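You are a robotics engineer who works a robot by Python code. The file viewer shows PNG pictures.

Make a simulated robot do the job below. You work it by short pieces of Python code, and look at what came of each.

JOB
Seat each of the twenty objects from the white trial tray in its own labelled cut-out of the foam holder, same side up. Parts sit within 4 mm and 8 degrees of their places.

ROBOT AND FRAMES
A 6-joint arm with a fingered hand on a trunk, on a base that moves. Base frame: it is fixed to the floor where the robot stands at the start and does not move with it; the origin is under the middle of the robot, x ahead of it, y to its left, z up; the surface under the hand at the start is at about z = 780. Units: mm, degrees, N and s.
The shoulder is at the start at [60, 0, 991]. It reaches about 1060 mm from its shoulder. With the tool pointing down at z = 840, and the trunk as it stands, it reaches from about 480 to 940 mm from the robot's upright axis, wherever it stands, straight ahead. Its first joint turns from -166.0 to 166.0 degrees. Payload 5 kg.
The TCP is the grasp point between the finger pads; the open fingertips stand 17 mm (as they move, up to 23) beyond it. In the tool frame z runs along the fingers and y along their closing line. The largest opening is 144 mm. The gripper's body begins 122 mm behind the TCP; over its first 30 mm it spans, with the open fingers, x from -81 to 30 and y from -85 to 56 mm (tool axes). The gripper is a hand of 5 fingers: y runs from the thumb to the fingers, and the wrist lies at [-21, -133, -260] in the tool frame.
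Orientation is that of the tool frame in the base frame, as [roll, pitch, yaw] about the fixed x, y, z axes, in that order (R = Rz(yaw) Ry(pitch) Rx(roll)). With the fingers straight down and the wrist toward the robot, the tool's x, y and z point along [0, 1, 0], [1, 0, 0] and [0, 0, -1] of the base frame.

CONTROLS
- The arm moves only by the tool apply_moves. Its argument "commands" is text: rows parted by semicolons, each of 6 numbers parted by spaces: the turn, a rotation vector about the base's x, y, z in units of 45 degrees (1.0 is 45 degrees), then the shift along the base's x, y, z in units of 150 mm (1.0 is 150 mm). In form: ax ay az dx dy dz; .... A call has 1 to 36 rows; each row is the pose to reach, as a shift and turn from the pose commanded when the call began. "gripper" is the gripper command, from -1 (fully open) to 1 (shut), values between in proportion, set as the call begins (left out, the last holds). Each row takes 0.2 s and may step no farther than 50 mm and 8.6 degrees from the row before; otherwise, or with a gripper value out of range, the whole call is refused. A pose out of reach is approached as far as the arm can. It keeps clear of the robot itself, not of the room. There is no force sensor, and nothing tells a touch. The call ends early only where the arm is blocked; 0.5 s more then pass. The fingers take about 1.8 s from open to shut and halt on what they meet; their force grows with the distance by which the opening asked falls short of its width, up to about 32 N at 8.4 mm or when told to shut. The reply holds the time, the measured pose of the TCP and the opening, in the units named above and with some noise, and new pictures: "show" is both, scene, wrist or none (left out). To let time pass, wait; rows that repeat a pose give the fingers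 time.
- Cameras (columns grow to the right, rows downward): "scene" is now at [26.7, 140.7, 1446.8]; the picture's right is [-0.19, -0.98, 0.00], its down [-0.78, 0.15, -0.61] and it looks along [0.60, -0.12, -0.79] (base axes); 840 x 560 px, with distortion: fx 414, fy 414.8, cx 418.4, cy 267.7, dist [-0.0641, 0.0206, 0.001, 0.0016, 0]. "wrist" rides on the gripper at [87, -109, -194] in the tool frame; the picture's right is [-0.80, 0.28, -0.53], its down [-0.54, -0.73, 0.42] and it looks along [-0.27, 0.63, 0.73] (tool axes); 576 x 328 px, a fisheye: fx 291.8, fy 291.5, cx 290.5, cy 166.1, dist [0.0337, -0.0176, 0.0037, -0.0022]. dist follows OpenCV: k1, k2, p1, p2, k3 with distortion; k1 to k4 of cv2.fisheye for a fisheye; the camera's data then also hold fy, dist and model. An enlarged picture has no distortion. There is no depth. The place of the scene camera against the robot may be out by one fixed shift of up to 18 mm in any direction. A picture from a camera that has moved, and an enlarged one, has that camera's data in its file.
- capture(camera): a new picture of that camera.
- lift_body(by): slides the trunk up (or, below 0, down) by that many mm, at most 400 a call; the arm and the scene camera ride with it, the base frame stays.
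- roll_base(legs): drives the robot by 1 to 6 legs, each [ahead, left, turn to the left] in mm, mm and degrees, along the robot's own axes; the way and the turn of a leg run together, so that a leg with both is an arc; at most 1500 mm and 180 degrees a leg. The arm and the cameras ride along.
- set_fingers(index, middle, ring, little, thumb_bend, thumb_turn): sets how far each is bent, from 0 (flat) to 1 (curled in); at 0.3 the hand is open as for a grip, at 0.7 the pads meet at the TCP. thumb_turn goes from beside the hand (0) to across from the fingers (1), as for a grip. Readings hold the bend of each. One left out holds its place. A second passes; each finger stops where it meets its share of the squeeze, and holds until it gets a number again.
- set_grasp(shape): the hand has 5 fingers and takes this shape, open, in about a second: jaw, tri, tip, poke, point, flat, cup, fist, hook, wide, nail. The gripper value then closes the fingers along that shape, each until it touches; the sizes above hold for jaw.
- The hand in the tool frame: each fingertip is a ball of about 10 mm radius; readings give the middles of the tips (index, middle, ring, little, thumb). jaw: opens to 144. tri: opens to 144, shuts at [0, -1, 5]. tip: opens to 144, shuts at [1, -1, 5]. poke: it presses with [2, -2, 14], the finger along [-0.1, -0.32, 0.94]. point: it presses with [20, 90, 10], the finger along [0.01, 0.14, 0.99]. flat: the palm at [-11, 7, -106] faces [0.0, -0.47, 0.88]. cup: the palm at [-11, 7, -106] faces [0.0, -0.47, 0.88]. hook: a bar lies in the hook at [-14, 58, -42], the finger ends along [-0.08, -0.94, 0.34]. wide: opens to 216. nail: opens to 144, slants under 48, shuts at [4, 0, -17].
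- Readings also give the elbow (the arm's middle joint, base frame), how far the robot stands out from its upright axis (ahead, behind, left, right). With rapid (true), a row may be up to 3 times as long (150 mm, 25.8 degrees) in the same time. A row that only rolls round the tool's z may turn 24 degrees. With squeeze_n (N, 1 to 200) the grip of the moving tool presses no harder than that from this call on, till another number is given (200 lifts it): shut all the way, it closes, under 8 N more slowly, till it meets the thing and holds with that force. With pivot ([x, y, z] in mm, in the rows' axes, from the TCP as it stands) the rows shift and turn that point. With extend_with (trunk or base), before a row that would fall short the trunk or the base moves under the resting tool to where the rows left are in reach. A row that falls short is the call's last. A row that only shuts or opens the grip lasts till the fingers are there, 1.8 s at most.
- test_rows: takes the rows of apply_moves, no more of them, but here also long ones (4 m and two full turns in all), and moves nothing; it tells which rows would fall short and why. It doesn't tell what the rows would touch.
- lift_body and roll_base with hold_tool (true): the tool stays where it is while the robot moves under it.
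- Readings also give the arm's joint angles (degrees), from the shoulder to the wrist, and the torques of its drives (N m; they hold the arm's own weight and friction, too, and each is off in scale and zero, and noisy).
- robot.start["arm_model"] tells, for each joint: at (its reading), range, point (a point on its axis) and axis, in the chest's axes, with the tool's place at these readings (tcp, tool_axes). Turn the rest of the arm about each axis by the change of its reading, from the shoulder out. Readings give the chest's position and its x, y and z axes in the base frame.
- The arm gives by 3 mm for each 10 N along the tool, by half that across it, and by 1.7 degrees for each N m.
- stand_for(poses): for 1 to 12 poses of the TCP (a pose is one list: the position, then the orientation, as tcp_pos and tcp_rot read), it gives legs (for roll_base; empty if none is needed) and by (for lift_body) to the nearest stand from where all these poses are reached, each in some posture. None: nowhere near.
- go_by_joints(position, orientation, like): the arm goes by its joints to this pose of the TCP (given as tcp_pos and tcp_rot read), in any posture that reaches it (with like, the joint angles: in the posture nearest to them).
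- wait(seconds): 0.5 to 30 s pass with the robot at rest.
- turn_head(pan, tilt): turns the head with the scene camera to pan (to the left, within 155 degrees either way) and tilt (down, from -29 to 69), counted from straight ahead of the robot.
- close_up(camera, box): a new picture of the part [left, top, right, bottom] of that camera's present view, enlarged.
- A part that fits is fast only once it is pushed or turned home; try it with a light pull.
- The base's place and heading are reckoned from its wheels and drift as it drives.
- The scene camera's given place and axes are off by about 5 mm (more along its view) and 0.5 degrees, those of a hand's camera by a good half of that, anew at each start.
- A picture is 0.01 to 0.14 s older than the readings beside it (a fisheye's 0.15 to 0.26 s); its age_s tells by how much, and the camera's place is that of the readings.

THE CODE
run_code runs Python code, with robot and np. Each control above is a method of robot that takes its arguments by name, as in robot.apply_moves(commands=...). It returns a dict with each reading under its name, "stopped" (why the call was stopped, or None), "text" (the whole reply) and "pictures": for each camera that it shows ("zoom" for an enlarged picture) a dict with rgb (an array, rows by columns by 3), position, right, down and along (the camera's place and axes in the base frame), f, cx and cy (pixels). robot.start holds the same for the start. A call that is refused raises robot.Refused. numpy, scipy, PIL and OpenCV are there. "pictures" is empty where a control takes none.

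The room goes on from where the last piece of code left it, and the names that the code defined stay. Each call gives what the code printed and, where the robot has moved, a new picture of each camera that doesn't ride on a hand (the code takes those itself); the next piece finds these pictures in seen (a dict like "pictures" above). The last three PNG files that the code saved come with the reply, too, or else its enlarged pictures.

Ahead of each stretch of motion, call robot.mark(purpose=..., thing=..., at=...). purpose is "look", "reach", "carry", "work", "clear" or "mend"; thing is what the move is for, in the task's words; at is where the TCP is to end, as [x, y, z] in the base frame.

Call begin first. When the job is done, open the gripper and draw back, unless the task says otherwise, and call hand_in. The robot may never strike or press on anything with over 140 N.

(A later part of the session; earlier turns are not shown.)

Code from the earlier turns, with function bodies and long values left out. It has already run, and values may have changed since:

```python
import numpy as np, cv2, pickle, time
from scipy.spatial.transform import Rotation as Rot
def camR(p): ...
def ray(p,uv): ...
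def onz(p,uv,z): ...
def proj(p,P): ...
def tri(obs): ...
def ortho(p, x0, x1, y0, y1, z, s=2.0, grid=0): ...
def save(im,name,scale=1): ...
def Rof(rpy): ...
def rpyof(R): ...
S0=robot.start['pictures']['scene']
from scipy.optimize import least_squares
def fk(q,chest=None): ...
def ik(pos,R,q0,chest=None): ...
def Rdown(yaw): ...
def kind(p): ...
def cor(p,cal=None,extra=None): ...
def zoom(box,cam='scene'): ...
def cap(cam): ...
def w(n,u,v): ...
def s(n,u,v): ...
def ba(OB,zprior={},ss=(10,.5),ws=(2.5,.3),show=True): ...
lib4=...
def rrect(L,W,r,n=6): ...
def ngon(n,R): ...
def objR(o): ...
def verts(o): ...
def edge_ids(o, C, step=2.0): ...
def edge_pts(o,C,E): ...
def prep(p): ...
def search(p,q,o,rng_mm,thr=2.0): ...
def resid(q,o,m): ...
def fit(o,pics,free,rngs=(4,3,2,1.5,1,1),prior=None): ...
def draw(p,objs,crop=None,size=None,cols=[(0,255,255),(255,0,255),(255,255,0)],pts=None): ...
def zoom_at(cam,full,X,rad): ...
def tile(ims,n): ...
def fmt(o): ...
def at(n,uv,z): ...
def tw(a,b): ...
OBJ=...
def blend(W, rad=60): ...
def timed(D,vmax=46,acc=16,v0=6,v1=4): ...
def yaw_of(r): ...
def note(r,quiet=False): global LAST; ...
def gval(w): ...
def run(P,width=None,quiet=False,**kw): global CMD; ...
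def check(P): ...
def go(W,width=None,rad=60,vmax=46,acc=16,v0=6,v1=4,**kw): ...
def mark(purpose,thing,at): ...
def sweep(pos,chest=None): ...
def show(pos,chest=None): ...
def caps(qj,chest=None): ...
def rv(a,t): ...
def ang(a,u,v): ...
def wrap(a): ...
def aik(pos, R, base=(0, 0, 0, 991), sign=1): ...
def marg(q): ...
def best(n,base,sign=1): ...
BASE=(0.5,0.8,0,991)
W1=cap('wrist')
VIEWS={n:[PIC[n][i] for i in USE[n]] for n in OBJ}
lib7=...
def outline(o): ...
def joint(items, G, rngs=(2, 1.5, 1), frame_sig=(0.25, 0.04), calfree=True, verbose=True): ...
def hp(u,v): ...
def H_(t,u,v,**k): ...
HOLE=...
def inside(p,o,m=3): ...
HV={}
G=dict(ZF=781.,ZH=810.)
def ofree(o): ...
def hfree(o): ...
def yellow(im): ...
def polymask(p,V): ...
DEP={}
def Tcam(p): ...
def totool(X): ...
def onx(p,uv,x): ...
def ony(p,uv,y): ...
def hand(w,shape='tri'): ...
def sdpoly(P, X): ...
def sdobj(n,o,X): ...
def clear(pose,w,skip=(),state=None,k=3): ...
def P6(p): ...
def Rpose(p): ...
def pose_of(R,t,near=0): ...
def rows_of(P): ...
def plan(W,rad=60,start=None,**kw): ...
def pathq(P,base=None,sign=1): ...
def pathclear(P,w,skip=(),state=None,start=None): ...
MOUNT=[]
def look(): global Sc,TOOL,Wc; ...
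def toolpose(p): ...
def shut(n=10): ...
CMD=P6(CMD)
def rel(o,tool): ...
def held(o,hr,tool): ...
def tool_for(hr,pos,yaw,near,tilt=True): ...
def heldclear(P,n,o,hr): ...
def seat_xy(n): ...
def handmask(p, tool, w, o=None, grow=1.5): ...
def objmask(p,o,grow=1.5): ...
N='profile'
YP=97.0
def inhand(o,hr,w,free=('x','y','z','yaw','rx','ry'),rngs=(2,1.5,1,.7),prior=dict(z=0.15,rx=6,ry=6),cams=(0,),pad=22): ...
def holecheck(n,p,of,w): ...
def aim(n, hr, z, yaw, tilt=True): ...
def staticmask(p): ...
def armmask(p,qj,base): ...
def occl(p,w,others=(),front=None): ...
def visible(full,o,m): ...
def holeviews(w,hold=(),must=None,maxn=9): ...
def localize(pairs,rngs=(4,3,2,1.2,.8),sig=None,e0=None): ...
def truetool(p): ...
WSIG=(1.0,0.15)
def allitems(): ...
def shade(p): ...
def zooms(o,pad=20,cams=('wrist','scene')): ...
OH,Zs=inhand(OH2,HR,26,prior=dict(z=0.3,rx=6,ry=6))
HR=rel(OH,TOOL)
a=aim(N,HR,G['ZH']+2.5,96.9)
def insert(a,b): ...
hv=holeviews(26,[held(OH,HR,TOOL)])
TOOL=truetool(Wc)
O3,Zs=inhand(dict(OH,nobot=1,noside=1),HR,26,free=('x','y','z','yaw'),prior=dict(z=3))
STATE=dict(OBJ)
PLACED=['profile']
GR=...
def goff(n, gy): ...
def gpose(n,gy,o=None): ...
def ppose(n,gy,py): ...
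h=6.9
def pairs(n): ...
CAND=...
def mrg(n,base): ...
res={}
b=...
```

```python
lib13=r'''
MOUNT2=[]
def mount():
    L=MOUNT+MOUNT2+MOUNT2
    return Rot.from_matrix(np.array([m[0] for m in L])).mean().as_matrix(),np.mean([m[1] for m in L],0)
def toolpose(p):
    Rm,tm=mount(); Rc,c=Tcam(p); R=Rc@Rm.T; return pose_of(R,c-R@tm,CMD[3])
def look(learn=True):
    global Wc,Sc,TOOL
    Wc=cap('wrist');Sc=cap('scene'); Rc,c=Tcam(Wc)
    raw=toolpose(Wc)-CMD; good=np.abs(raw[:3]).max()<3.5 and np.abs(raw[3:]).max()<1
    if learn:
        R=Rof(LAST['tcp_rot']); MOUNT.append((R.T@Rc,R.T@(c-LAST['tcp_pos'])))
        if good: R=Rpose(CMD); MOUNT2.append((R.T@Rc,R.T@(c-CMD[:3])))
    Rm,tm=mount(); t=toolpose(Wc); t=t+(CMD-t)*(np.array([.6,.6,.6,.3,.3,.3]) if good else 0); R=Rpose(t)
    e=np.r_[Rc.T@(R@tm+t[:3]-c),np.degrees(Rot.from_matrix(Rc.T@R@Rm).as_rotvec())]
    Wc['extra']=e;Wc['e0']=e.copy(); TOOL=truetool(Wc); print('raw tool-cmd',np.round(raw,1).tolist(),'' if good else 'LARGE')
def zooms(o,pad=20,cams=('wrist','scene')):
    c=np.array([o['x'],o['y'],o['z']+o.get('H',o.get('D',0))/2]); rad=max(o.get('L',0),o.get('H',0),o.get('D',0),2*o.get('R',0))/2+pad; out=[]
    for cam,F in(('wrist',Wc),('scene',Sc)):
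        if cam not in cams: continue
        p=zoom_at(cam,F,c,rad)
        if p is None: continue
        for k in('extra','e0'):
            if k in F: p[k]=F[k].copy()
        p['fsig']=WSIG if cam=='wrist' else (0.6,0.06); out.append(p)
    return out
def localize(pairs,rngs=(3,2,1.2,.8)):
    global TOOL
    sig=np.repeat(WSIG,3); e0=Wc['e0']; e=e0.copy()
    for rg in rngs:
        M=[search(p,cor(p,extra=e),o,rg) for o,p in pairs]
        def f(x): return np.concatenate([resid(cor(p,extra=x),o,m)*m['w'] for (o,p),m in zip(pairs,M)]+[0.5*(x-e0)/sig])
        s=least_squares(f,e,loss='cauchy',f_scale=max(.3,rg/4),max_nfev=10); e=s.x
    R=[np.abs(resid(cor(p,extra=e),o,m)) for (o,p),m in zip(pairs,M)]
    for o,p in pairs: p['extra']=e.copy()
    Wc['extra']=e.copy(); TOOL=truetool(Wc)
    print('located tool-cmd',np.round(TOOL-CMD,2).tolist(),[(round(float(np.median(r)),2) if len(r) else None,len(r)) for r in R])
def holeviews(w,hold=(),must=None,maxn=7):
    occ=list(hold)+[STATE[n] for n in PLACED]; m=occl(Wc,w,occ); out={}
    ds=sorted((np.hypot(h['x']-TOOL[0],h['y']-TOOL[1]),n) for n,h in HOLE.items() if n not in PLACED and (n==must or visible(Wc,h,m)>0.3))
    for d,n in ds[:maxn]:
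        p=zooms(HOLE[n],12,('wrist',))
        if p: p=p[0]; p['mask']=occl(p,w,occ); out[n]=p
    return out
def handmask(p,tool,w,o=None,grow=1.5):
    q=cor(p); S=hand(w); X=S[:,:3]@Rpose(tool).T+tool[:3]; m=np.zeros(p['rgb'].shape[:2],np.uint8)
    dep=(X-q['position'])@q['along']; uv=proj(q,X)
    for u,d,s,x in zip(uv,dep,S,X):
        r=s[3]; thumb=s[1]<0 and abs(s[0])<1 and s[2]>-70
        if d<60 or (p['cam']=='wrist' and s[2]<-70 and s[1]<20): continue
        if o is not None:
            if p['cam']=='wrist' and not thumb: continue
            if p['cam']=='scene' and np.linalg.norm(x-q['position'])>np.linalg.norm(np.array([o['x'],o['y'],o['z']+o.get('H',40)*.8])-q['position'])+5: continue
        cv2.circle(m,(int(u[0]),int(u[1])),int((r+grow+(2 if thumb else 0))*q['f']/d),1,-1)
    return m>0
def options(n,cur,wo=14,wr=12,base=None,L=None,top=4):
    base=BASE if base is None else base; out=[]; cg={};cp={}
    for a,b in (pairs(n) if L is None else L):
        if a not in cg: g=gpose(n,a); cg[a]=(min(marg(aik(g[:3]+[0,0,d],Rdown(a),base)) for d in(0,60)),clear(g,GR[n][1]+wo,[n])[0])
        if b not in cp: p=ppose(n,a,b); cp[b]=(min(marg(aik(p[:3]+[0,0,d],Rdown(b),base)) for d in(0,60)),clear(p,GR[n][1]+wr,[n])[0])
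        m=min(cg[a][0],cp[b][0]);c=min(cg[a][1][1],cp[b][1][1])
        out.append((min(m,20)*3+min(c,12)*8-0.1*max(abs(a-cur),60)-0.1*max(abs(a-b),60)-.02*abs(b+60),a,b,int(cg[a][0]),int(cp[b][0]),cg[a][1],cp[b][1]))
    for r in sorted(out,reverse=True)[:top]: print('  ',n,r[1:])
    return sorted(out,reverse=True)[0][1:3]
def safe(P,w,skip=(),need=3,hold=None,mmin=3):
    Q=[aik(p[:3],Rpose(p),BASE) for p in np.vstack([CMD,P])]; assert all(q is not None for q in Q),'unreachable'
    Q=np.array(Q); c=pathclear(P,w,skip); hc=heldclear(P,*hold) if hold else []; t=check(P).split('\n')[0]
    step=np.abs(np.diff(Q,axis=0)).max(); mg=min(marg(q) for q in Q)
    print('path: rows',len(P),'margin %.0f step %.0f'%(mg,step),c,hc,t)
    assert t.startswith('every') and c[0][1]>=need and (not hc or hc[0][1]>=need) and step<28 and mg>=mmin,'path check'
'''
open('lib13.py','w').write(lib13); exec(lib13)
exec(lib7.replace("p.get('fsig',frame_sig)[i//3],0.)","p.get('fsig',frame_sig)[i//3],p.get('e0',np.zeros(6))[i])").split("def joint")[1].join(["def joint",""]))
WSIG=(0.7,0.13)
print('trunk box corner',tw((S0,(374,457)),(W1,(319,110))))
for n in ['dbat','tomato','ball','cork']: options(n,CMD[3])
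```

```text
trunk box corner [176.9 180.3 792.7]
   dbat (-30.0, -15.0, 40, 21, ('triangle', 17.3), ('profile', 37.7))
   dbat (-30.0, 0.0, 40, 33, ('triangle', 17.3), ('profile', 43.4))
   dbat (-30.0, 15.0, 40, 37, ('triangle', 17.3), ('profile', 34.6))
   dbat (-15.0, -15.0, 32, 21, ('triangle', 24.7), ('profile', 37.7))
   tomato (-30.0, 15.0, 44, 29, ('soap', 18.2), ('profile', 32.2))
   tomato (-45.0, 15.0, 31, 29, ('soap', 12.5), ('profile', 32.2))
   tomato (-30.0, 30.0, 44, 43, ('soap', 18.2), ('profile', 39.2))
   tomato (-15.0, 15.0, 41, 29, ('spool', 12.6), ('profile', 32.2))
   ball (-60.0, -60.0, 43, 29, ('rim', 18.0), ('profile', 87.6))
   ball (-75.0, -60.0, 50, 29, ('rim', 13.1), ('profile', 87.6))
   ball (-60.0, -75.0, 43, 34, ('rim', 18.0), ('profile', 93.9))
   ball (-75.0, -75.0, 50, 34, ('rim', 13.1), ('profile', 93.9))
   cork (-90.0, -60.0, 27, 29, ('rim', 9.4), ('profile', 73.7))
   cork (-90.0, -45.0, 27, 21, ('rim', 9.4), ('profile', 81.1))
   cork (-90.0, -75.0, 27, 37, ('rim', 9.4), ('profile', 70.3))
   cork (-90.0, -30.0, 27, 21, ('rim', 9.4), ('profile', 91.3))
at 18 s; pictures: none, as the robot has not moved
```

```python
lib14=r'''
def leave(n_prev,wrel,n,gy,ztrav=900,hov=48,via=(),need=2.5,dry=False):
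    # let go, rise, and travel to above the next thing
    global N,GY
    g=gpose(n,gy); hv=g.copy(); hv[2]=max(g[2]+hov,G['ZF']+OBJ[n].get('H',43)+34); ztrav=max(ztrav,hv[2])
    up=CMD.copy(); up[2]=ztrav; top=hv.copy(); top[2]=ztrav
    W=[up]+[P6(v) for v in via]+([top] if ztrav>hv[2]+1 else [])+[hv]; rad=[min(40,max(10,ztrav-CMD[2]-25))]+[90]*len(via)+[60]
    P=plan(W,rad=rad); k=int(np.argmax(P[:,2]>CMD[2]+30))
    safe(P,wrel,need=need); 
    if dry: return
    mark('clear',NAME[n_prev],CMD+[0,0,30,0,0,0]); run([CMD],width=wrel,quiet=True)
    mark('reach',NAME[n],g); run(P); N=n;GY=gy
def survey(w,update=True,free=None,rngs=(2.5,1.5,1,.7)):
    look(); o=OBJ[N]; p=zooms(o,18,('wrist',))[0]; p['mask']=occl(p,w,front=o)
    fr=['x','y']+(['yaw'] if o['t'] not in('cyl','ball') else [])
    f=fit(o,[p],fr,rngs=rngs); print('map ',fmt(o)); print('seen',fmt(f)); VIEWS[N].append(p)
    return f,p
def grab(w,force=10,o=None,need=1.5):
    g=gpose(N,GY,o); P=plan([[*g[:2],CMD[2]-8,g[3]],g],rad=8) if np.hypot(*(g-CMD)[:2])>.3 else plan([g])
    safe(P,w,need=need,skip=[N]); print('own clearance',clear(g,w,state={N:OBJ[N] if o is None else o},k=3))
    run(P,width=w,quiet=True); shut(force)
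def gripfit(o,w,free=('x','y','yaw'),rngs=(3,2,1.5,1,.7)):
    global OH,HR
    look(); p=zooms(o,20,('wrist',))[0]; p['mask']=occl(p,w,front=o)
    fr=[k for k in free if not(k=='yaw' and o['t'] in('cyl','ball'))]
    OH=fit(o,[p],fr,rngs=rngs,prior=dict(rx=3,ry=3)); HR=rel(OH,TOOL); print('in grip',fmt(OH),'tool frame',HR[1]); return p
def carry(py,w,ztrav=None,gap=12,via=(),need=4,dry=False):
    global YP
    YP=OH.get('yaw',0)+py-CMD[3]
    if OH['t'] not in('cyl','ball'):
        s={'box':180,'ngon':360/OH.get('n',1)}.get(OH['t'],360); s=90 if N=='cube' else 360 if N=='padlock' else s
        y0=HOLE[N]['yaw']; YP=y0+s*np.round((YP-y0)/s)
    hv=tool_for(HR,[*seat_xy(N),G['ZH']+gap],YP,py,tilt=False)
    ztrav=max(hv[2]+15,(ztrav or 865)+HR[1][2]); up=CMD.copy(); up[2]=ztrav; top=hv.copy(); top[2]=ztrav
    P=plan([up]+[P6([v[0],v[1],ztrav,v[2]]) for v in via]+[top,hv],rad=[min(45,ztrav-CMD[2]-30)]+[90]*len(via)+[40])
    safe(P,w,skip=[N],need=need,hold=(N,OH,HR))
    if dry: return
    mark('carry',NAME[N],hv-[0,0,gap+DEP[N],0,0,0]); run(P)
def hover(w,free=('x','y','z','yaw','rx','ry'),prior=dict(z=0.3,rx=4,ry=4),rngs=(2,1.5,1,.7),name='z1.png',relook=True):
    global OH,HR,HVW,PZ
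    if relook: look()
    op=held(OH,HR,TOOL); HVW=holeviews(w,[op],N); print(list(HVW)); localize([(HOLE[n],p) for n,p in HVW.items()])
    op=held(OH,HR,TOOL); PZ=zooms(dict(op,z=op['z']-10,H=op.get('H',op.get('D'))+10),22,('wrist',))[0]; PZ['mask']=occl(PZ,w,front=op)
    fr=[k for k in free if not(k=='yaw' and op['t'] in('cyl','ball')) and not(k in('rx','ry') and op['t']=='ball')]
    OH=fit(op,[PZ],fr,rngs=rngs,prior=prior); HR=rel(OH,TOOL); op.pop('q',0)
    print('pred',fmt(op)); print('fit ',fmt(OH)); print('off seat',np.round(np.array([OH['x'],OH['y']])-seat_xy(N),2),'yaw',round(float(wrap(OH.get('yaw',0)-YP)),1),'gap',round(OH['z']-G['ZH'],1))
    return draw(shade(PZ),[OH,HOLE[N]],1.35,620)
def seat(w,tilt=0.7,extra=0.0):
    global OH
    zc=HR[1][2]-5.5; zb=G['ZH']+max(-DEP[N]+0.4,11.3-zc)-extra
    def tgt(z):
        t=tool_for(HR,[*seat_xy(N),z],YP,CMD[3]); t[4:]=TOOL[4:]+(t[4:]-TOOL[4:])*tilt
        if OH['t'] in('cyl','ball'): t[3]=TOOL[3]
        t[:3]=np.array([*seat_xy(N),z])-Rpose(t)@HR[1]; return t-(TOOL-CMD)*[.7,.7,.7,.7,.5,.5]
    a=tgt(G['ZH']+4); b=tgt(zb); d=a[2]-b[2]
    zs=[0,3]+list(np.linspace(3,d,max(2,int(np.ceil((d-3)/7))+1))[1:])
    P=[a+[0,0,(CMD[2]-a[2])*.5,0,0,0]]+[a-[0,0,z,0,0,0] for z in zs]
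    print('shift',np.round(a-CMD,1),'to fall',round(zb-G['ZH']+DEP[N],1),clear(b,w+10,[N])); run(P)
def seated(w,free=('x','y','z','yaw')):
    global O3
    look(); op=held(OH,HR,TOOL); hv=holeviews(w,[op]); 
    if hv: localize([(HOLE[n],p) for n,p in hv.items()])
    op=dict(held(OH,HR,TOOL),nobot=1,noside=1); p=zooms(dict(op,z=G['ZH']-5,H=op.get('H',op.get('D'))+op['z']-G['ZH']+5),22,('wrist',))[0]; p['mask']=occl(p,w,front=op)
    fr=[k for k in free if not(k=='yaw' and op['t'] in('cyl','ball'))]
    O3=fit(op,[p],fr,rngs=(2.5,1.5,1,.7),prior=dict(z=2)); op.pop('q',0); print('pred',fmt(op));print('fit ',fmt(O3)); print('below foam top',round(G['ZH']-O3['z'],1),'of',DEP[N],'off seat',np.round(np.array([O3['x'],O3['y']])-seat_xy(N),1))
    ok=np.linalg.norm([O3[k]-op[k] for k in 'xyz'])<2.2
    return ok,draw(shade(p),[O3,HOLE[N]],1.5,620)
def placed():
    STATE[N]=dict(OBJ[N],x=float(seat_xy(N)[0]),y=float(seat_xy(N)[1]),z=G['ZH']-DEP[N],yaw=float(YP),rx=0,ry=0)
    if N not in PLACED: PLACED.append(N)
'''
open('lib14.py','w').write(lib14); exec(lib14)
NAME=dict(profile='profile',dbat='1.5 V battery',tomato='tomato tin',spool='reel',ball='golf ball',cork='cork',glue='glue stick',triangle='triangle',mints='mints tin',soap='soap',padlock='padlock',wedge='wedge',level='level',v9='9 V battery',nut='nut',half='half-round',pentagon='pentagon',eraser='eraser',cube='cube',hl='highlighter')
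leave('profile',46,'dbat',-30)
f,p=survey(46)
save(draw(p,f,1.6,600),'z1.png')
```

```text
path: rows 18 margin 38 step 6 [('profile', 6.4), ('dbat', 25.0), ('rim', 53.6)] [] every row is in reach
t 25.1 stop None cmd [564.9 296.9 881.6 -30.    0.    0. ] tcp [565.9, 296.0, 882.0] [-180.0, 0.1, 60.0] w 44.9 q [-42.1, 16.6, 0.0, 104.0, -61.7, 65.0, 79.0] chest [0.7, 2.8, 990.8]
   tips [[13.5, 33.6, 5.6], [-12.6, 32.3, 5.5], [-0.4, -34.9, 5.3]] bend [0.57, 0.57, 0.95, 0.96, 0.58, 1.0]
raw tool-cmd [1.3, 1.3, -0.9, 0.1, 0.0, 0.1] 
map  x=566.2 y=296.1 D=33.6 H=56.7 z=784.1 
seen x=566.8 y=295.4 D=33.6 H=56.7 z=784.1 [(0.06, 78, 105)]
at 25 s; pictures: scene, z1.png
```

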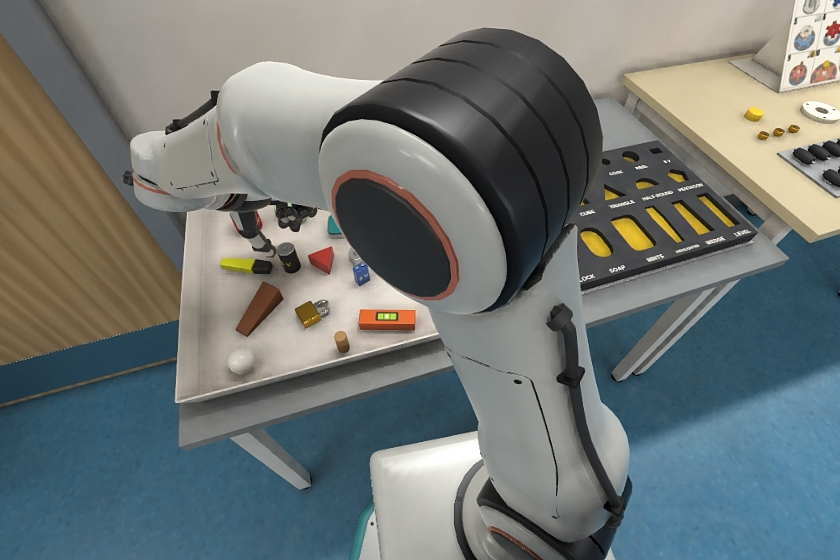

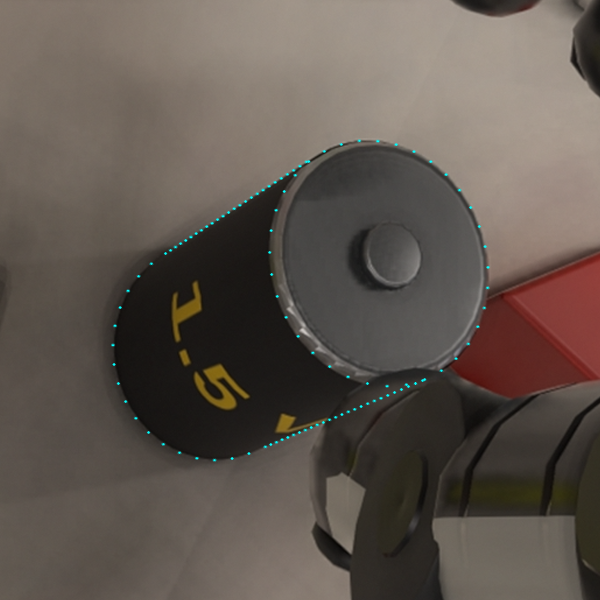

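```python
def avg(o,f,k=.5): return dict(o,**{a:o[a]+(f[a]-o[a])*k for a in('x','y','yaw') if a in o})
o=avg(OBJ[N],f); grab(49,12,o)
p=gripfit(o,30); save(draw(p,OH,1.6,600),'z1.png')
carry(0,30,dry=True)
```

```text
path: rows 3 margin 41 step 3 [('triangle', 17.7), ('wedge', 24.7), ('hl', 35.8)] [] every row is in reach
own clearance [('dbat', 8.0), ('rim', 152.5), ('wall', 291.9)]
t 27.7 stop None cmd [565.2 296.6 833.6 -30.    0.    0. ] tcp [564.2, 296.4, 834.3] [-180.0, 0.1, 60.0] w 24.5 q [-42.2, 20.1, 0.0, 106.7, -63.3, 59.9, 86.2] chest [0.7, 2.8, 990.7]
   tips [[12.2, 21.5, 5.6], [-11.3, 22.4, 5.6], [0.8, -23.8, 3.8]] bend [0.63, 0.64, 0.98, 0.99, 0.63, 1.0]
raw tool-cmd [-1.6, 0.2, -1.5, 0.0, -0.1, 0.1] 
in grip x=565.4 y=296.7 D=33.6 H=56.7 z=784.1 [(0.14, 77, 105)] tool frame [ 0.5  0.7 49. ]
path: rows 20 margin 14 step 16 [('triangle', 17.2), ('wedge', 34.4), ('hl', 38.9)] [('profile', 14.1), ('triangle', 19.9), ('hl', 23.8)] every row is in reach
at 28 s; pictures: scene, z1.png
```

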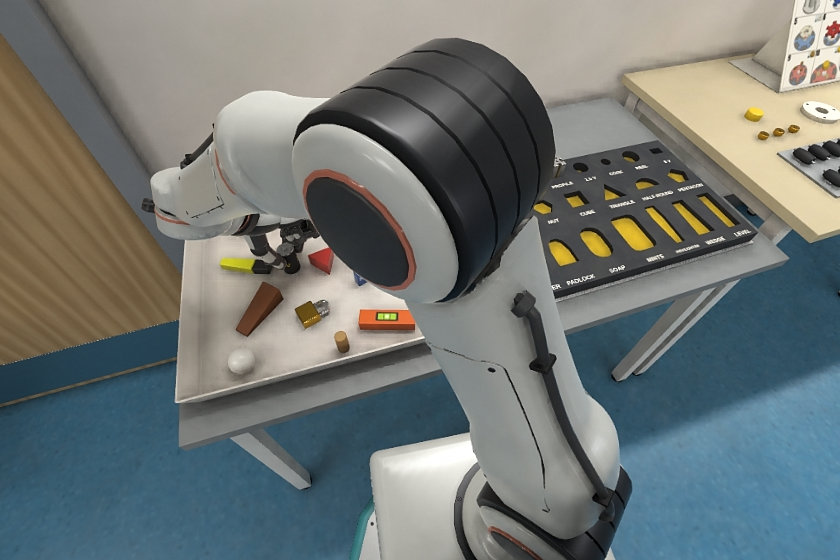

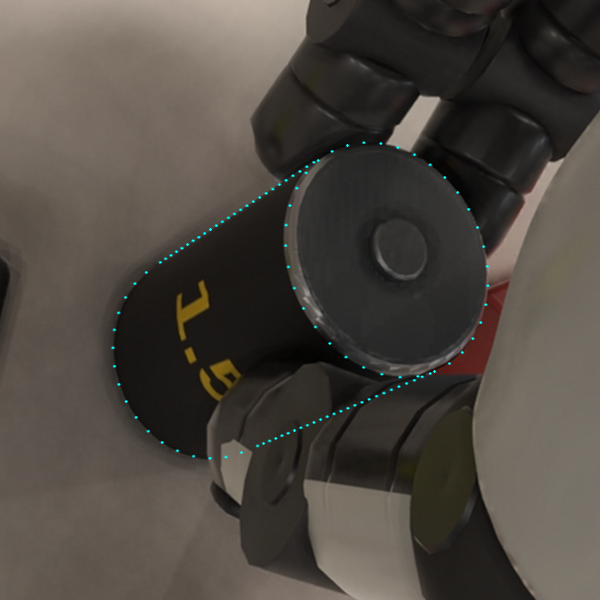

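```python
OH=fit(OH,[p],['x','y','rx','ry'],rngs=(1.5,1,.7),prior=dict(rx=4,ry=4)); HR=rel(OH,TOOL); print(fmt(OH))
carry(5,27,ztrav=868)
im=hover(27); ps=zooms(dict(OH,z=OH['z']-10,H=OH['H']+10),22,('scene',))[0]
save(np.hstack([im,draw(shade(ps),[OH,HOLE[N]],1.35,620)]),'z1.png')
```

```text
x=565.2 y=296.4 D=33.6 H=56.7 z=784.1 rx=-0.4 ry=0.3 [(0.05, 79, 105)]
path: rows 20 margin 14 step 17 [('triangle', 17.0), ('wedge', 35.5), ('hl', 39.2)] [('profile', 16.6), ('triangle', 19.8), ('hl', 24.1)] every row is in reach
t 32.8 stop None cmd [ 714.2 -383.1  874.4    5.     0.     0. ] tcp [714.6, -382.6, 872.8] [179.8, 0.0, 94.7] w 25.0 q [38.4, 41.7, 0.0, 67.0, 19.1, 55.7, -75.9] chest [0.7, 0.2, 990.9]
   tips [[12.7, 22.0, 4.9], [-11.3, 22.4, 5.6], [0.8, -23.8, 3.8]] bend [0.63, 0.64, 1.0, 1.0, 0.63, 1.0]
raw tool-cmd [-0.0, 1.9, -0.5, -0.4, 0.1, -0.1] 
['dbat', 'cube', 'spool', 'tomato', 'nut', 'v9']
located tool-cmd [0.4, 0.5, -0.4, -0.29, -0.02, -0.06] [(0.06, 16), (0.08, 76), (0.06, 15), (0.05, 72), (0.1, 54), (0.05, 38)]
pred x=715.3 y=-382.4 D=33.6 H=56.7 z=824.9 rx=-0.5 ry=-0.1 yaw=34.7 
fit  x=715.4 y=-381.9 D=33.6 H=56.7 z=824.9 rx=-0.3 ry=-0.4 yaw=34.7 [(0.16, 75, 105)]
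off seat [0.6 1. ] yaw -0.3 gap 11.6
at 33 s; pictures: scene, z1.png
```

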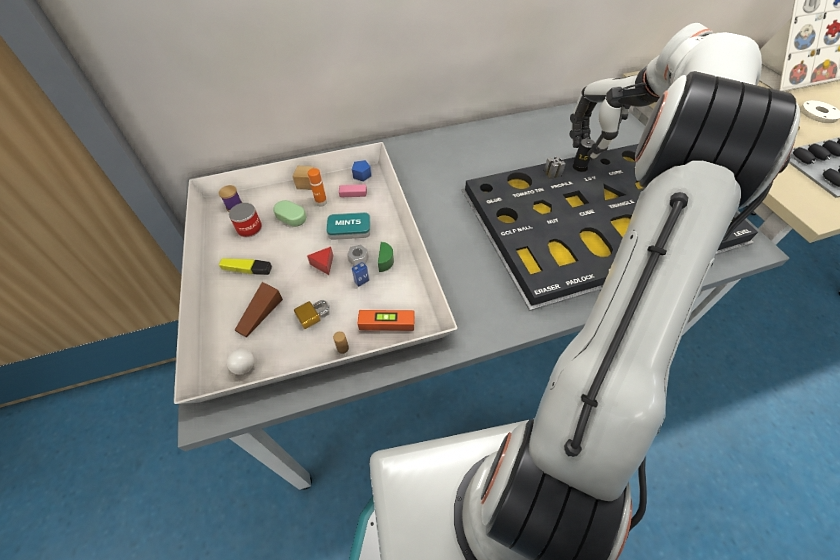

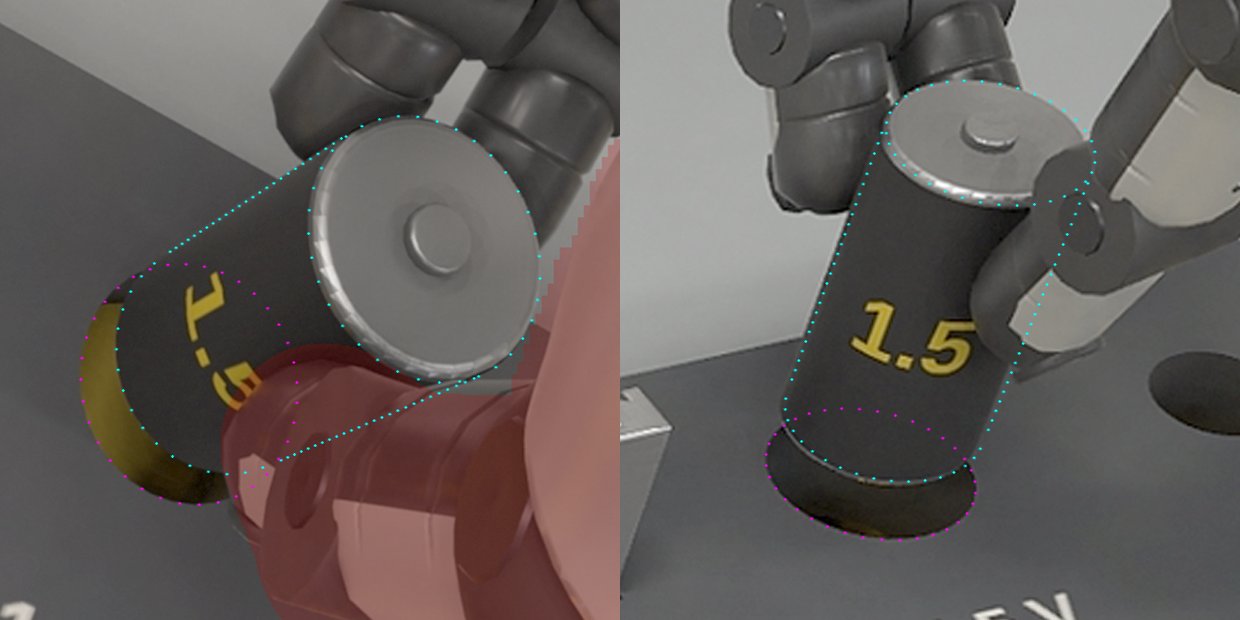

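```python
for n,p in HVW.items(): HV[n].append(p)
seat(27); ok,im=seated(27); ims=[im]
if ok:
    placed(); leave('dbat',46,'tomato',-30); f,p=survey(46); ims.append(draw(p,f,1.5,620))
save(np.hstack(ims),'z1.png')
```

```text
shift [-0.2 -1.1 -7.7 -0.1  0.2  0.3] to fall 0.4 [('profile', 40.4), ('wall', 214.7), ('rim', 370.8)]
t 34.7 stop None cmd [ 714.  -384.2  838.8    4.9    0.2    0.3] tcp [714.8, -383.8, 838.4] [-179.6, -0.2, 94.7] w 25.2 q [38.4, 44.1, 0.0, 67.8, 21.0, 53.0, -77.0] chest [0.7, 0.1, 991.0]
   tips [[12.7, 22.0, 4.9], [-12.9, 20.2, 5.1], [0.8, -23.8, 3.8]] bend [0.63, 0.64, 1.0, 1.0, 0.63, 1.0]
raw tool-cmd [-0.6, 0.9, 0.7, -0.1, -0.0, 0.2] 
located tool-cmd [0.76, 1.23, 0.44, -0.23, -0.07, 0.27] [(0.09, 76), (0.05, 22), (0.04, 72), (0.13, 54), (0.03, 38), (0.07, 36)]
pred x=715.0 y=-382.1 D=33.6 H=56.7 z=790.2 rx=-0.2 ry=0.2 yaw=34.7 nobot=1.0 noside=1.0 
fit  x=717.6 y=-383.2 D=33.6 H=56.7 z=787.3 rx=-0.2 ry=0.2 yaw=34.7 nobot=1.0 noside=1.0 [(0.03, 36, 36)]
below foam top 26.0 of 24.25 off seat [ 2.7 -0.3]
at 35 s; pictures: scene, z1.png
```

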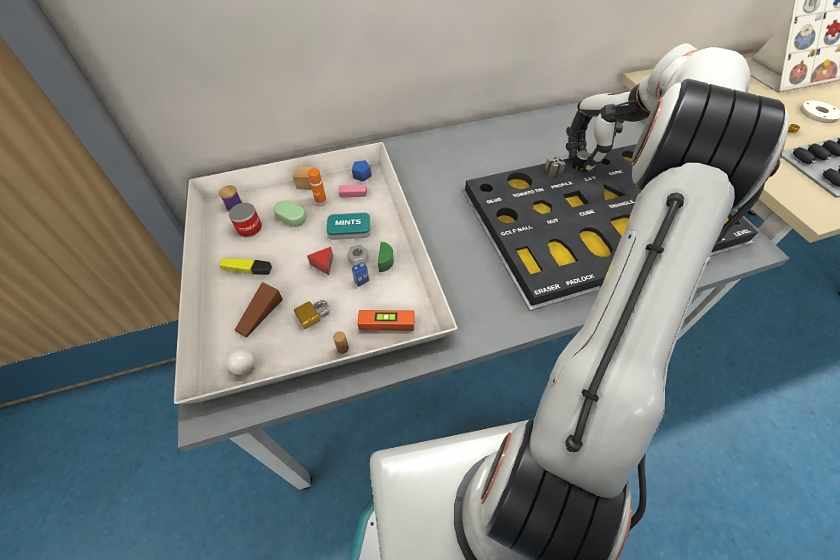

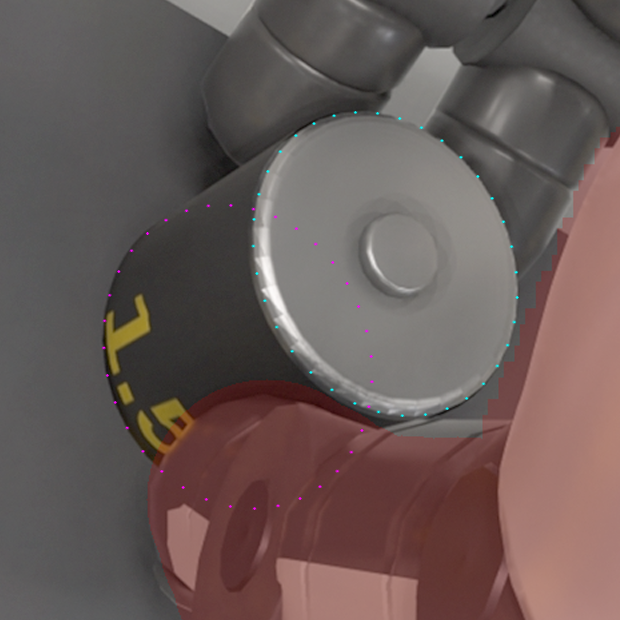

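```python
src=lib14[lib14.index('def seated'):lib14.index('def placed')].replace("prior=dict(z=2)","prior=dict(z=0.05)").replace("ok=np.linalg.norm([O3[k]-op[k] for k in 'xyz'])<2.2","ok=np.linalg.norm([O3[k]-op[k] for k in 'xyz'])<1.8 and O3['q'][0][0] is not None and O3['q'][0][0]<0.5")
exec(src)
placed(); leave('dbat',46,'tomato',-30); f,p=survey(46)
save(draw(p,f,1.5,620),'z1.png')
```

```text
path: rows 21 margin 15 step 15 [('dbat', 6.7), ('glue', 11.5), ('tomato', 28.0)] [] every row is in reach
t 41.6 stop None cmd [696.  389.  872.6 -30.    0.    0. ] tcp [695.2, 389.5, 870.9] [-180.0, 0.1, 60.1] w 46.4 q [-40.7, 42.2, 0.0, 66.2, -60.2, 75.1, 65.1] chest [0.6, 1.9, 990.7]
   tips [[12.9, 33.8, 6.7], [-11.9, 33.1, 5.2], [0.4, -35.4, 3.7]] bend [0.57, 0.57, 0.95, 0.96, 0.57, 1.0]
raw tool-cmd [-2.7, 0.6, -1.6, 0.1, -0.1, 0.2] 
map  x=696.9 y=388.5 D=54.7 H=45.0 z=784.1 
seen x=697.2 y=385.1 D=54.7 H=45.0 z=784.1 [(0.15, 88, 144)]
at 42 s; pictures: scene, z1.png
```

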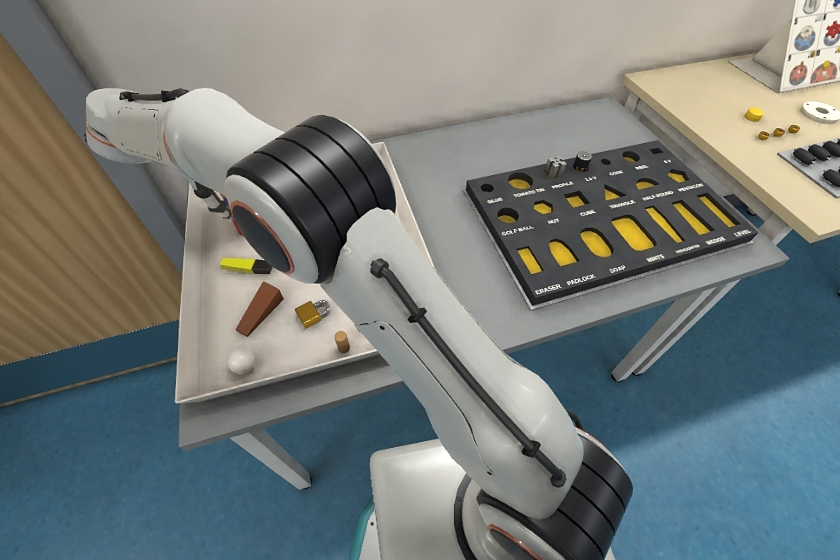

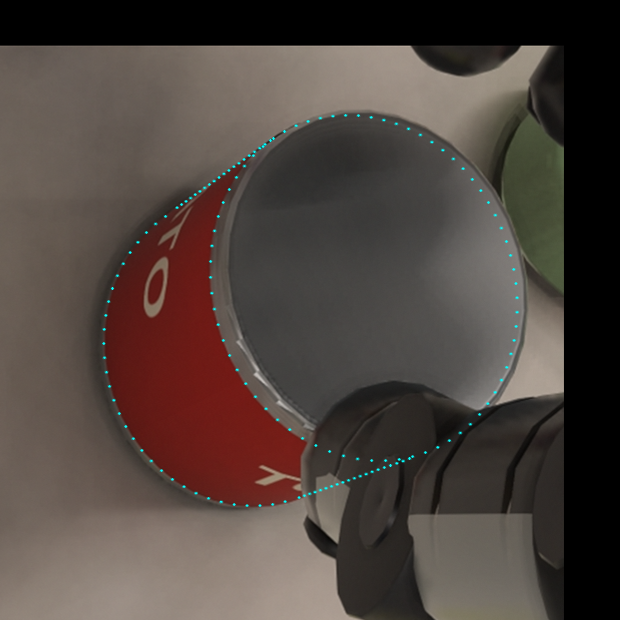

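```python
o=fit(dict(OBJ[N],H=49,x=696,y=387.5),VIEWS[N],['x','y','D','H'],rngs=(2,1.5,1,.7)); print(fmt(o))
f=fit(o,[p],['x','y'],rngs=(1.5,1,.7)); print(fmt(f))
save(np.hstack([draw(q_,o,1.3,500) for q_ in VIEWS[N]]),'z1.png')
```

```text
x=696.0 y=388.1 D=53.7 H=49.6 z=784.1 [(0.3, 114, 150), (0.29, 104, 152), (0.27, 84, 148)]
x=696.1 y=387.8 D=53.7 H=49.6 z=784.1 [(0.14, 85, 148)]
at 42 s; pictures: z1.png
```

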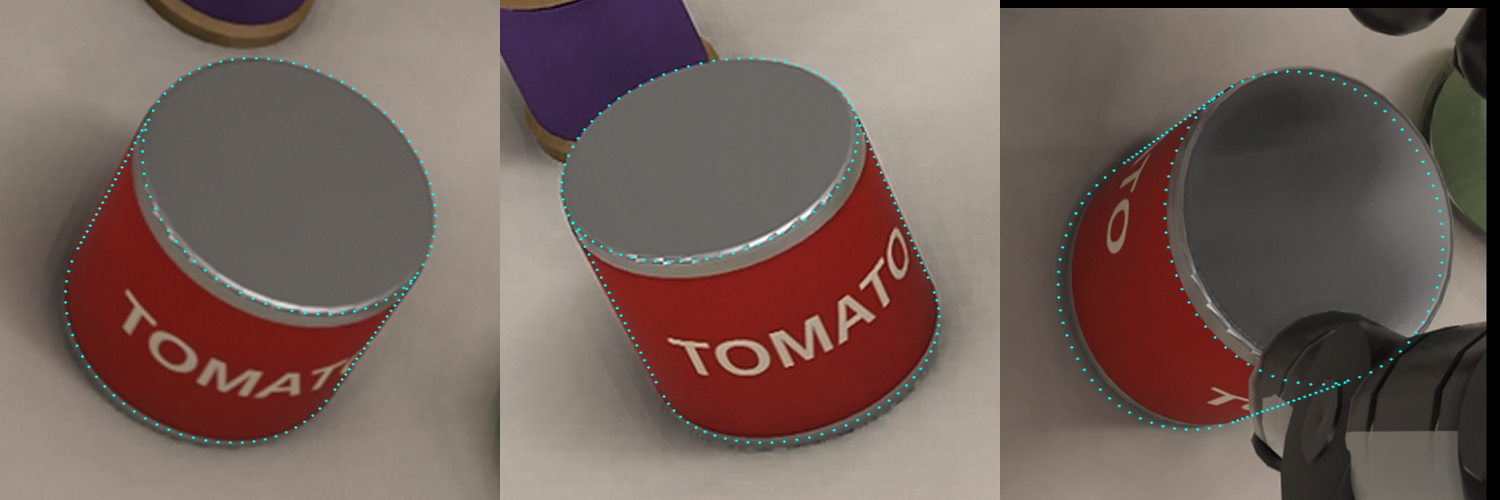

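```python
src=lib4[lib4.index('def edge_ids'):lib4.index('def edge_pts')].replace("if not(o.get('sil') and fr[i]): add(i,0,j,0)","if not(o.get('sil') and fr[i]) and not(o.get('front') and not fr[i]): add(i,0,j,0)")
exec(src)
def verts(o):
    P=outline(o); H=np.full(len(P),float(o.get('H',0)-o.get('zt',0)))
    if o['t']=='wedge': H=np.where(P[:,0]>0,o['H'],o['H0'])
    R=objR(o); c=np.array([o['x'],o['y'],o['z']])
    return np.c_[P,H]@R.T+c, np.c_[P,0*H+o.get('zb',0)]@R.T+c
ob=dict(o,H=50,zb=3.5,zt=4,front=1,D=53)
for q_ in VIEWS[N]: print(fmt(fit(ob,[q_],['x','y','D','zt'],rngs=(2,1.5,1,.7))))
ob=fit(ob,VIEWS[N],['x','y','D','zb','zt'],rngs=(2,1.5,1,.7)); print(fmt(ob))
f=fit(ob,[p],['x','y'],rngs=(1.5,1,.7)); print(fmt(f))
save(np.hstack([draw(shade(q_),[oo,dict(oo,zb=0,zt=0,front=0,D=53.7)],1.3,600) for q_,oo in zip(VIEWS[N],[ob,ob,f])]),'z1.png')
```

```text
x=694.7 y=388.1 D=54.5 H=50.0 z=784.1 zb=3.5 zt=2.8 front=1.0 [(0.04, 105, 106)]
x=694.4 y=387.7 D=54.5 H=50.0 z=784.1 zb=3.5 zt=2.7 front=1.0 [(0.03, 108, 110)]
x=696.6 y=386.3 D=54.6 H=50.0 z=784.1 zb=3.5 zt=2.7 front=1.0 [(0.02, 75, 102)]
x=695.4 y=388.1 D=54.6 H=50.0 z=784.1 zb=2.5 zt=3.6 front=1.0 [(0.05, 103, 106), (0.04, 108, 110), (0.2, 47, 102)]
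x=696.2 y=386.7 D=54.6 H=50.0 z=784.1 zb=2.5 zt=3.6 front=1.0 [(0.27, 46, 102)]
at 42 s; pictures: z1.png
```

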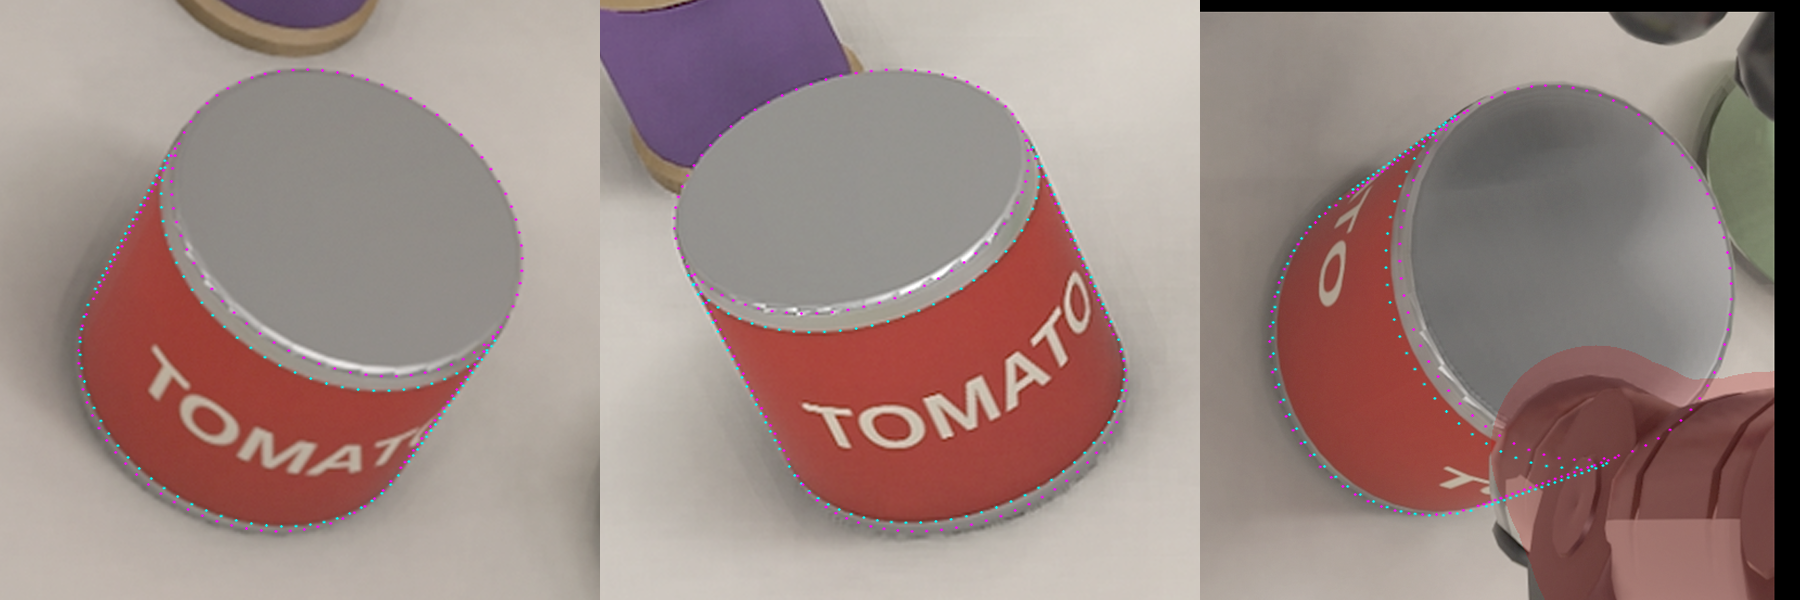

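```python
OBJ[N].update(ob); OBJ[N].update(zb=3.3,zt=2.9,D=54.5,x=695,y=388); GR['tomato']=(37,54.5)
f=fit(OBJ[N],[p],['x','y'],rngs=(2,1.5,1,.7)); print(fmt(f))
o=avg(OBJ[N],f,.7); grab(71,12,o)
p=gripfit(o,48); OH=fit(OH,[p],['x','y','rx','ry'],rngs=(1.5,1,.7),prior=dict(rx=4,ry=4)); HR=rel(OH,TOOL); print(fmt(OH))
im0=draw(p,OH,1.5,620)
assert OH['q'][0][0]<.2 and max(abs(OH['rx']),abs(OH['ry']))<3
carry(15,48,ztrav=884)
im=hover(48); ps=zooms(dict(OH,z=OH['z']-10,H=OH['H']+10),22,('scene',))[0]
save(np.hstack([im0,im,draw(shade(ps),[OH,HOLE[N]],1.35,620)]),'z1.png')
```

```text
x=696.6 y=386.3 D=54.5 H=50.0 z=784.1 zb=3.3 zt=2.9 front=1.0 [(0.03, 74, 102)]
path: rows 3 margin 45 step 3 [('soap', 17.4), ('spool', 28.4), ('hl', 49.1)] [] every row is in reach
own clearance [('tomato', 8.5), ('rim', 72.4), ('wall', 147.4)]
t 44.5 stop None cmd [695.2 387.4 826.6 -30.    0.    0. ] tcp [695.7, 387.5, 826.5] [179.9, 0.1, 60.1] w 46.8 q [-40.4, 44.5, 0.0, 69.1, -60.3, 70.1, 70.2] chest [0.7, 2.0, 990.7]
   tips [[13.1, 32.9, 5.9], [-12.3, 31.6, 4.8], [0.3, -35.8, 3.9]] bend [0.57, 0.58, 0.98, 1.0, 0.57, 1.0]
raw tool-cmd [-0.2, -1.5, -1.6, 0.1, -0.1, -0.0] 
in grip x=695.3 y=387.7 D=54.5 H=50.0 z=784.1 zb=3.3 zt=2.9 front=1.0 [(0.07, 61, 102)] tool frame [ 0.9 -0.3 41.9]
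x=695.1 y=387.7 D=54.5 H=50.0 z=784.1 zb=3.3 zt=2.9 front=1.0 rx=-0.0 ry=0.5 [(0.07, 60, 102)]
path: rows 19 margin 18 step 18 [('soap', 24.9), ('spool', 28.6), ('glue', 37.5)] [('glue', 17.0), ('soap', 35.0), ('spool', 38.5)] every row is in reach
t 49.4 stop None cmd [ 696.5 -225.1  867.2   15.1    0.     0. ] tcp [697.5, -226.0, 867.6] [180.0, 0.1, 104.8] w 46.7 q [28.6, 28.1, 0.0, 89.5, 27.0, 47.3, -81.3] chest [1.3, -0.2, 991.2]
   tips [[13.1, 32.9, 5.9], [-12.8, 31.6, 4.6], [0.3, -35.8, 3.9]] bend [0.57, 0.58, 1.0, 1.0, 0.57, 1.0]
raw tool-cmd [-0.3, 0.2, 1.1, -0.3, 0.0, -0.0] 
['tomato', 'glue', 'ball']
located tool-cmd [-0.17, -0.05, -0.22, -0.31, 0.02, -0.02] [(0.04, 28), (0.04, 36), (0.13, 36)]
pred x=695.6 y=-224.5 D=54.5 H=50.0 z=825.1 zb=3.3 zt=2.9 front=1.0 rx=-0.3 ry=0.3 yaw=44.7 
fit  x=695.4 y=-224.1 D=54.5 H=50.0 z=825.1 zb=3.3 zt=2.9 front=1.0 rx=-0.1 ry=0.4 yaw=44.7 [(0.06, 64, 102)]
off seat [-0.4  0.4] yaw -0.3 gap 11.8
at 49 s; pictures: scene, z1.png
```

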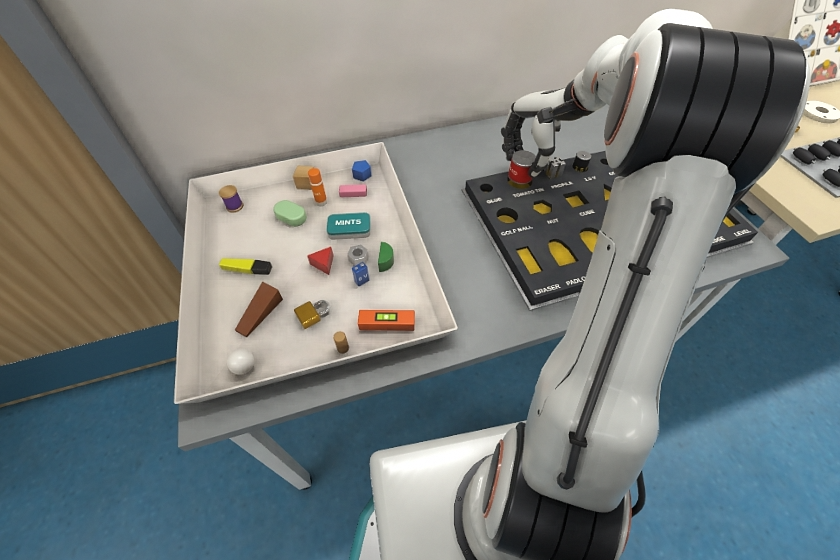

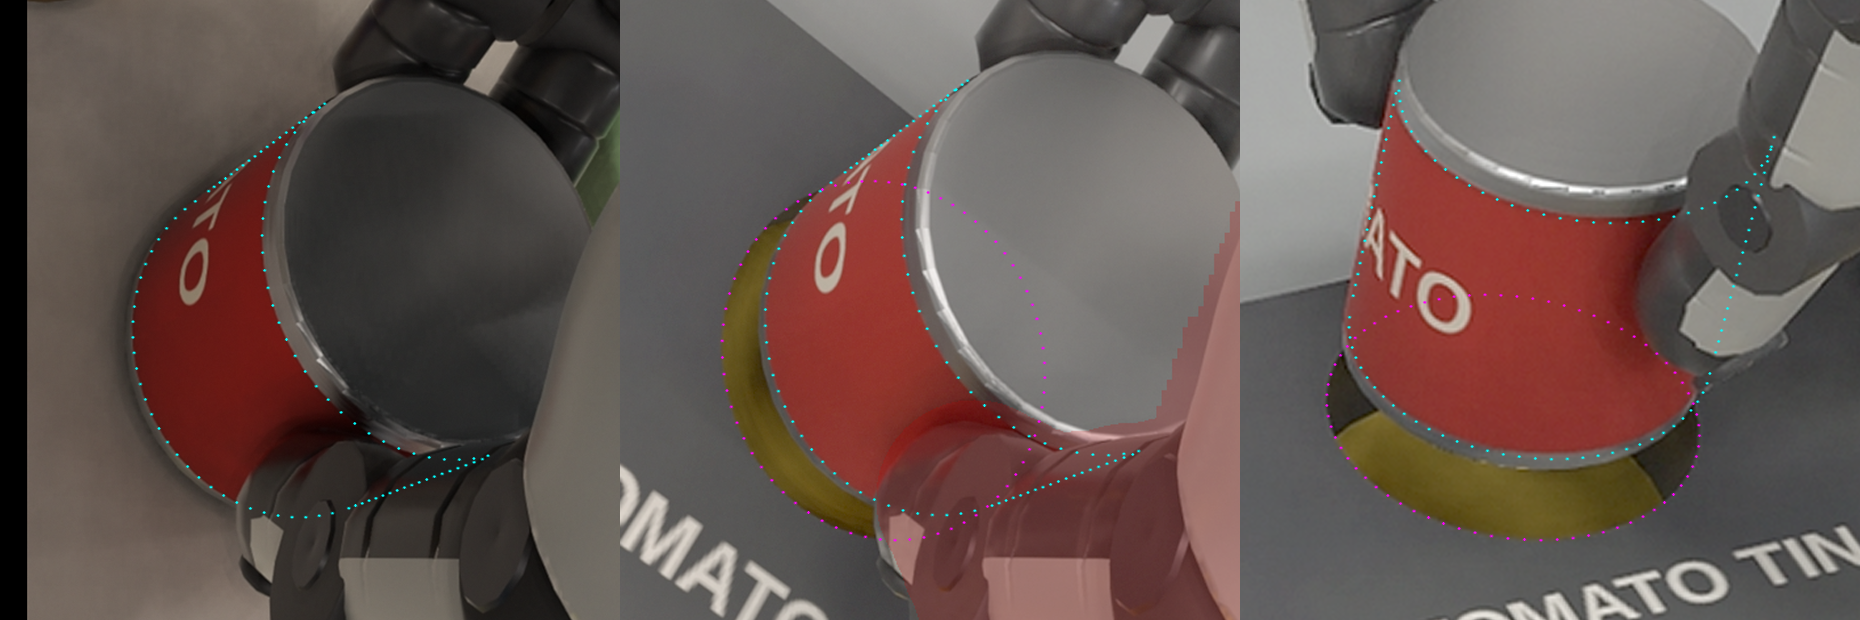

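```python
def crosscheck(w,zs=0.7):
    ps=zooms(dict(OH,z=OH['z']-10,H=OH.get('H',OH.get('D'))+10),22,('scene',))[0]
    occ=[OH]+[STATE[n] for n in PLACED]; pm=dict(ps); pm['mask']=occl(ps,w,occ); pm.pop('_im',0)
    prs=[(h,pm) for n,h in HOLE.items() if n not in PLACED and visible(pm,h,pm['mask'])>.25]
    e=np.zeros(6); sig=np.repeat((0.6,0.06),3)
    for rg in(2,1.2,.8):
        M=[search(p,cor(p,extra=e),o,rg) for o,p in prs]
        e=least_squares(lambda x:np.concatenate([resid(cor(p,extra=x),o,m)*m['w'] for (o,p),m in zip(prs,M)]+[.5*x/sig]),e,loss='cauchy',f_scale=.3,max_nfev=10).x
    ps['extra']=e; ps['mask']=occl(ps,w,front=OH)
    a=fit(OH,[ps],['x','y'],rngs=(2,1.2,.8)); b=fit(OH,[PZ,ps],['x','y','z'],rngs=(2,1.2,.8),prior=dict(z=zs))
    print('scene frame',np.round(e,2).tolist(),len(prs),'scene alone: off seat',np.round(np.array([a['x'],a['y']])-seat_xy(N),2).tolist(),a['q'],'| both',np.round(np.array([b['x'],b['y']])-seat_xy(N),2).tolist(),'dz %.1f'%(b['z']-OH['z']),b['q'])
    return a,b,ps
a_,b_,ps=crosscheck(48)
```

```text
scene frame [-0.08, 0.0, -0.07, -0.0, 0.0, 0.02] 5 scene alone: off seat [0.67, 0.78] [(0.05, 71, 110)] | both [-0.38, 0.65] dz 0.4 [(0.17, 64, 102), (0.38, 51, 110)]
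at 49 s; pictures: 244_zoom.png
```

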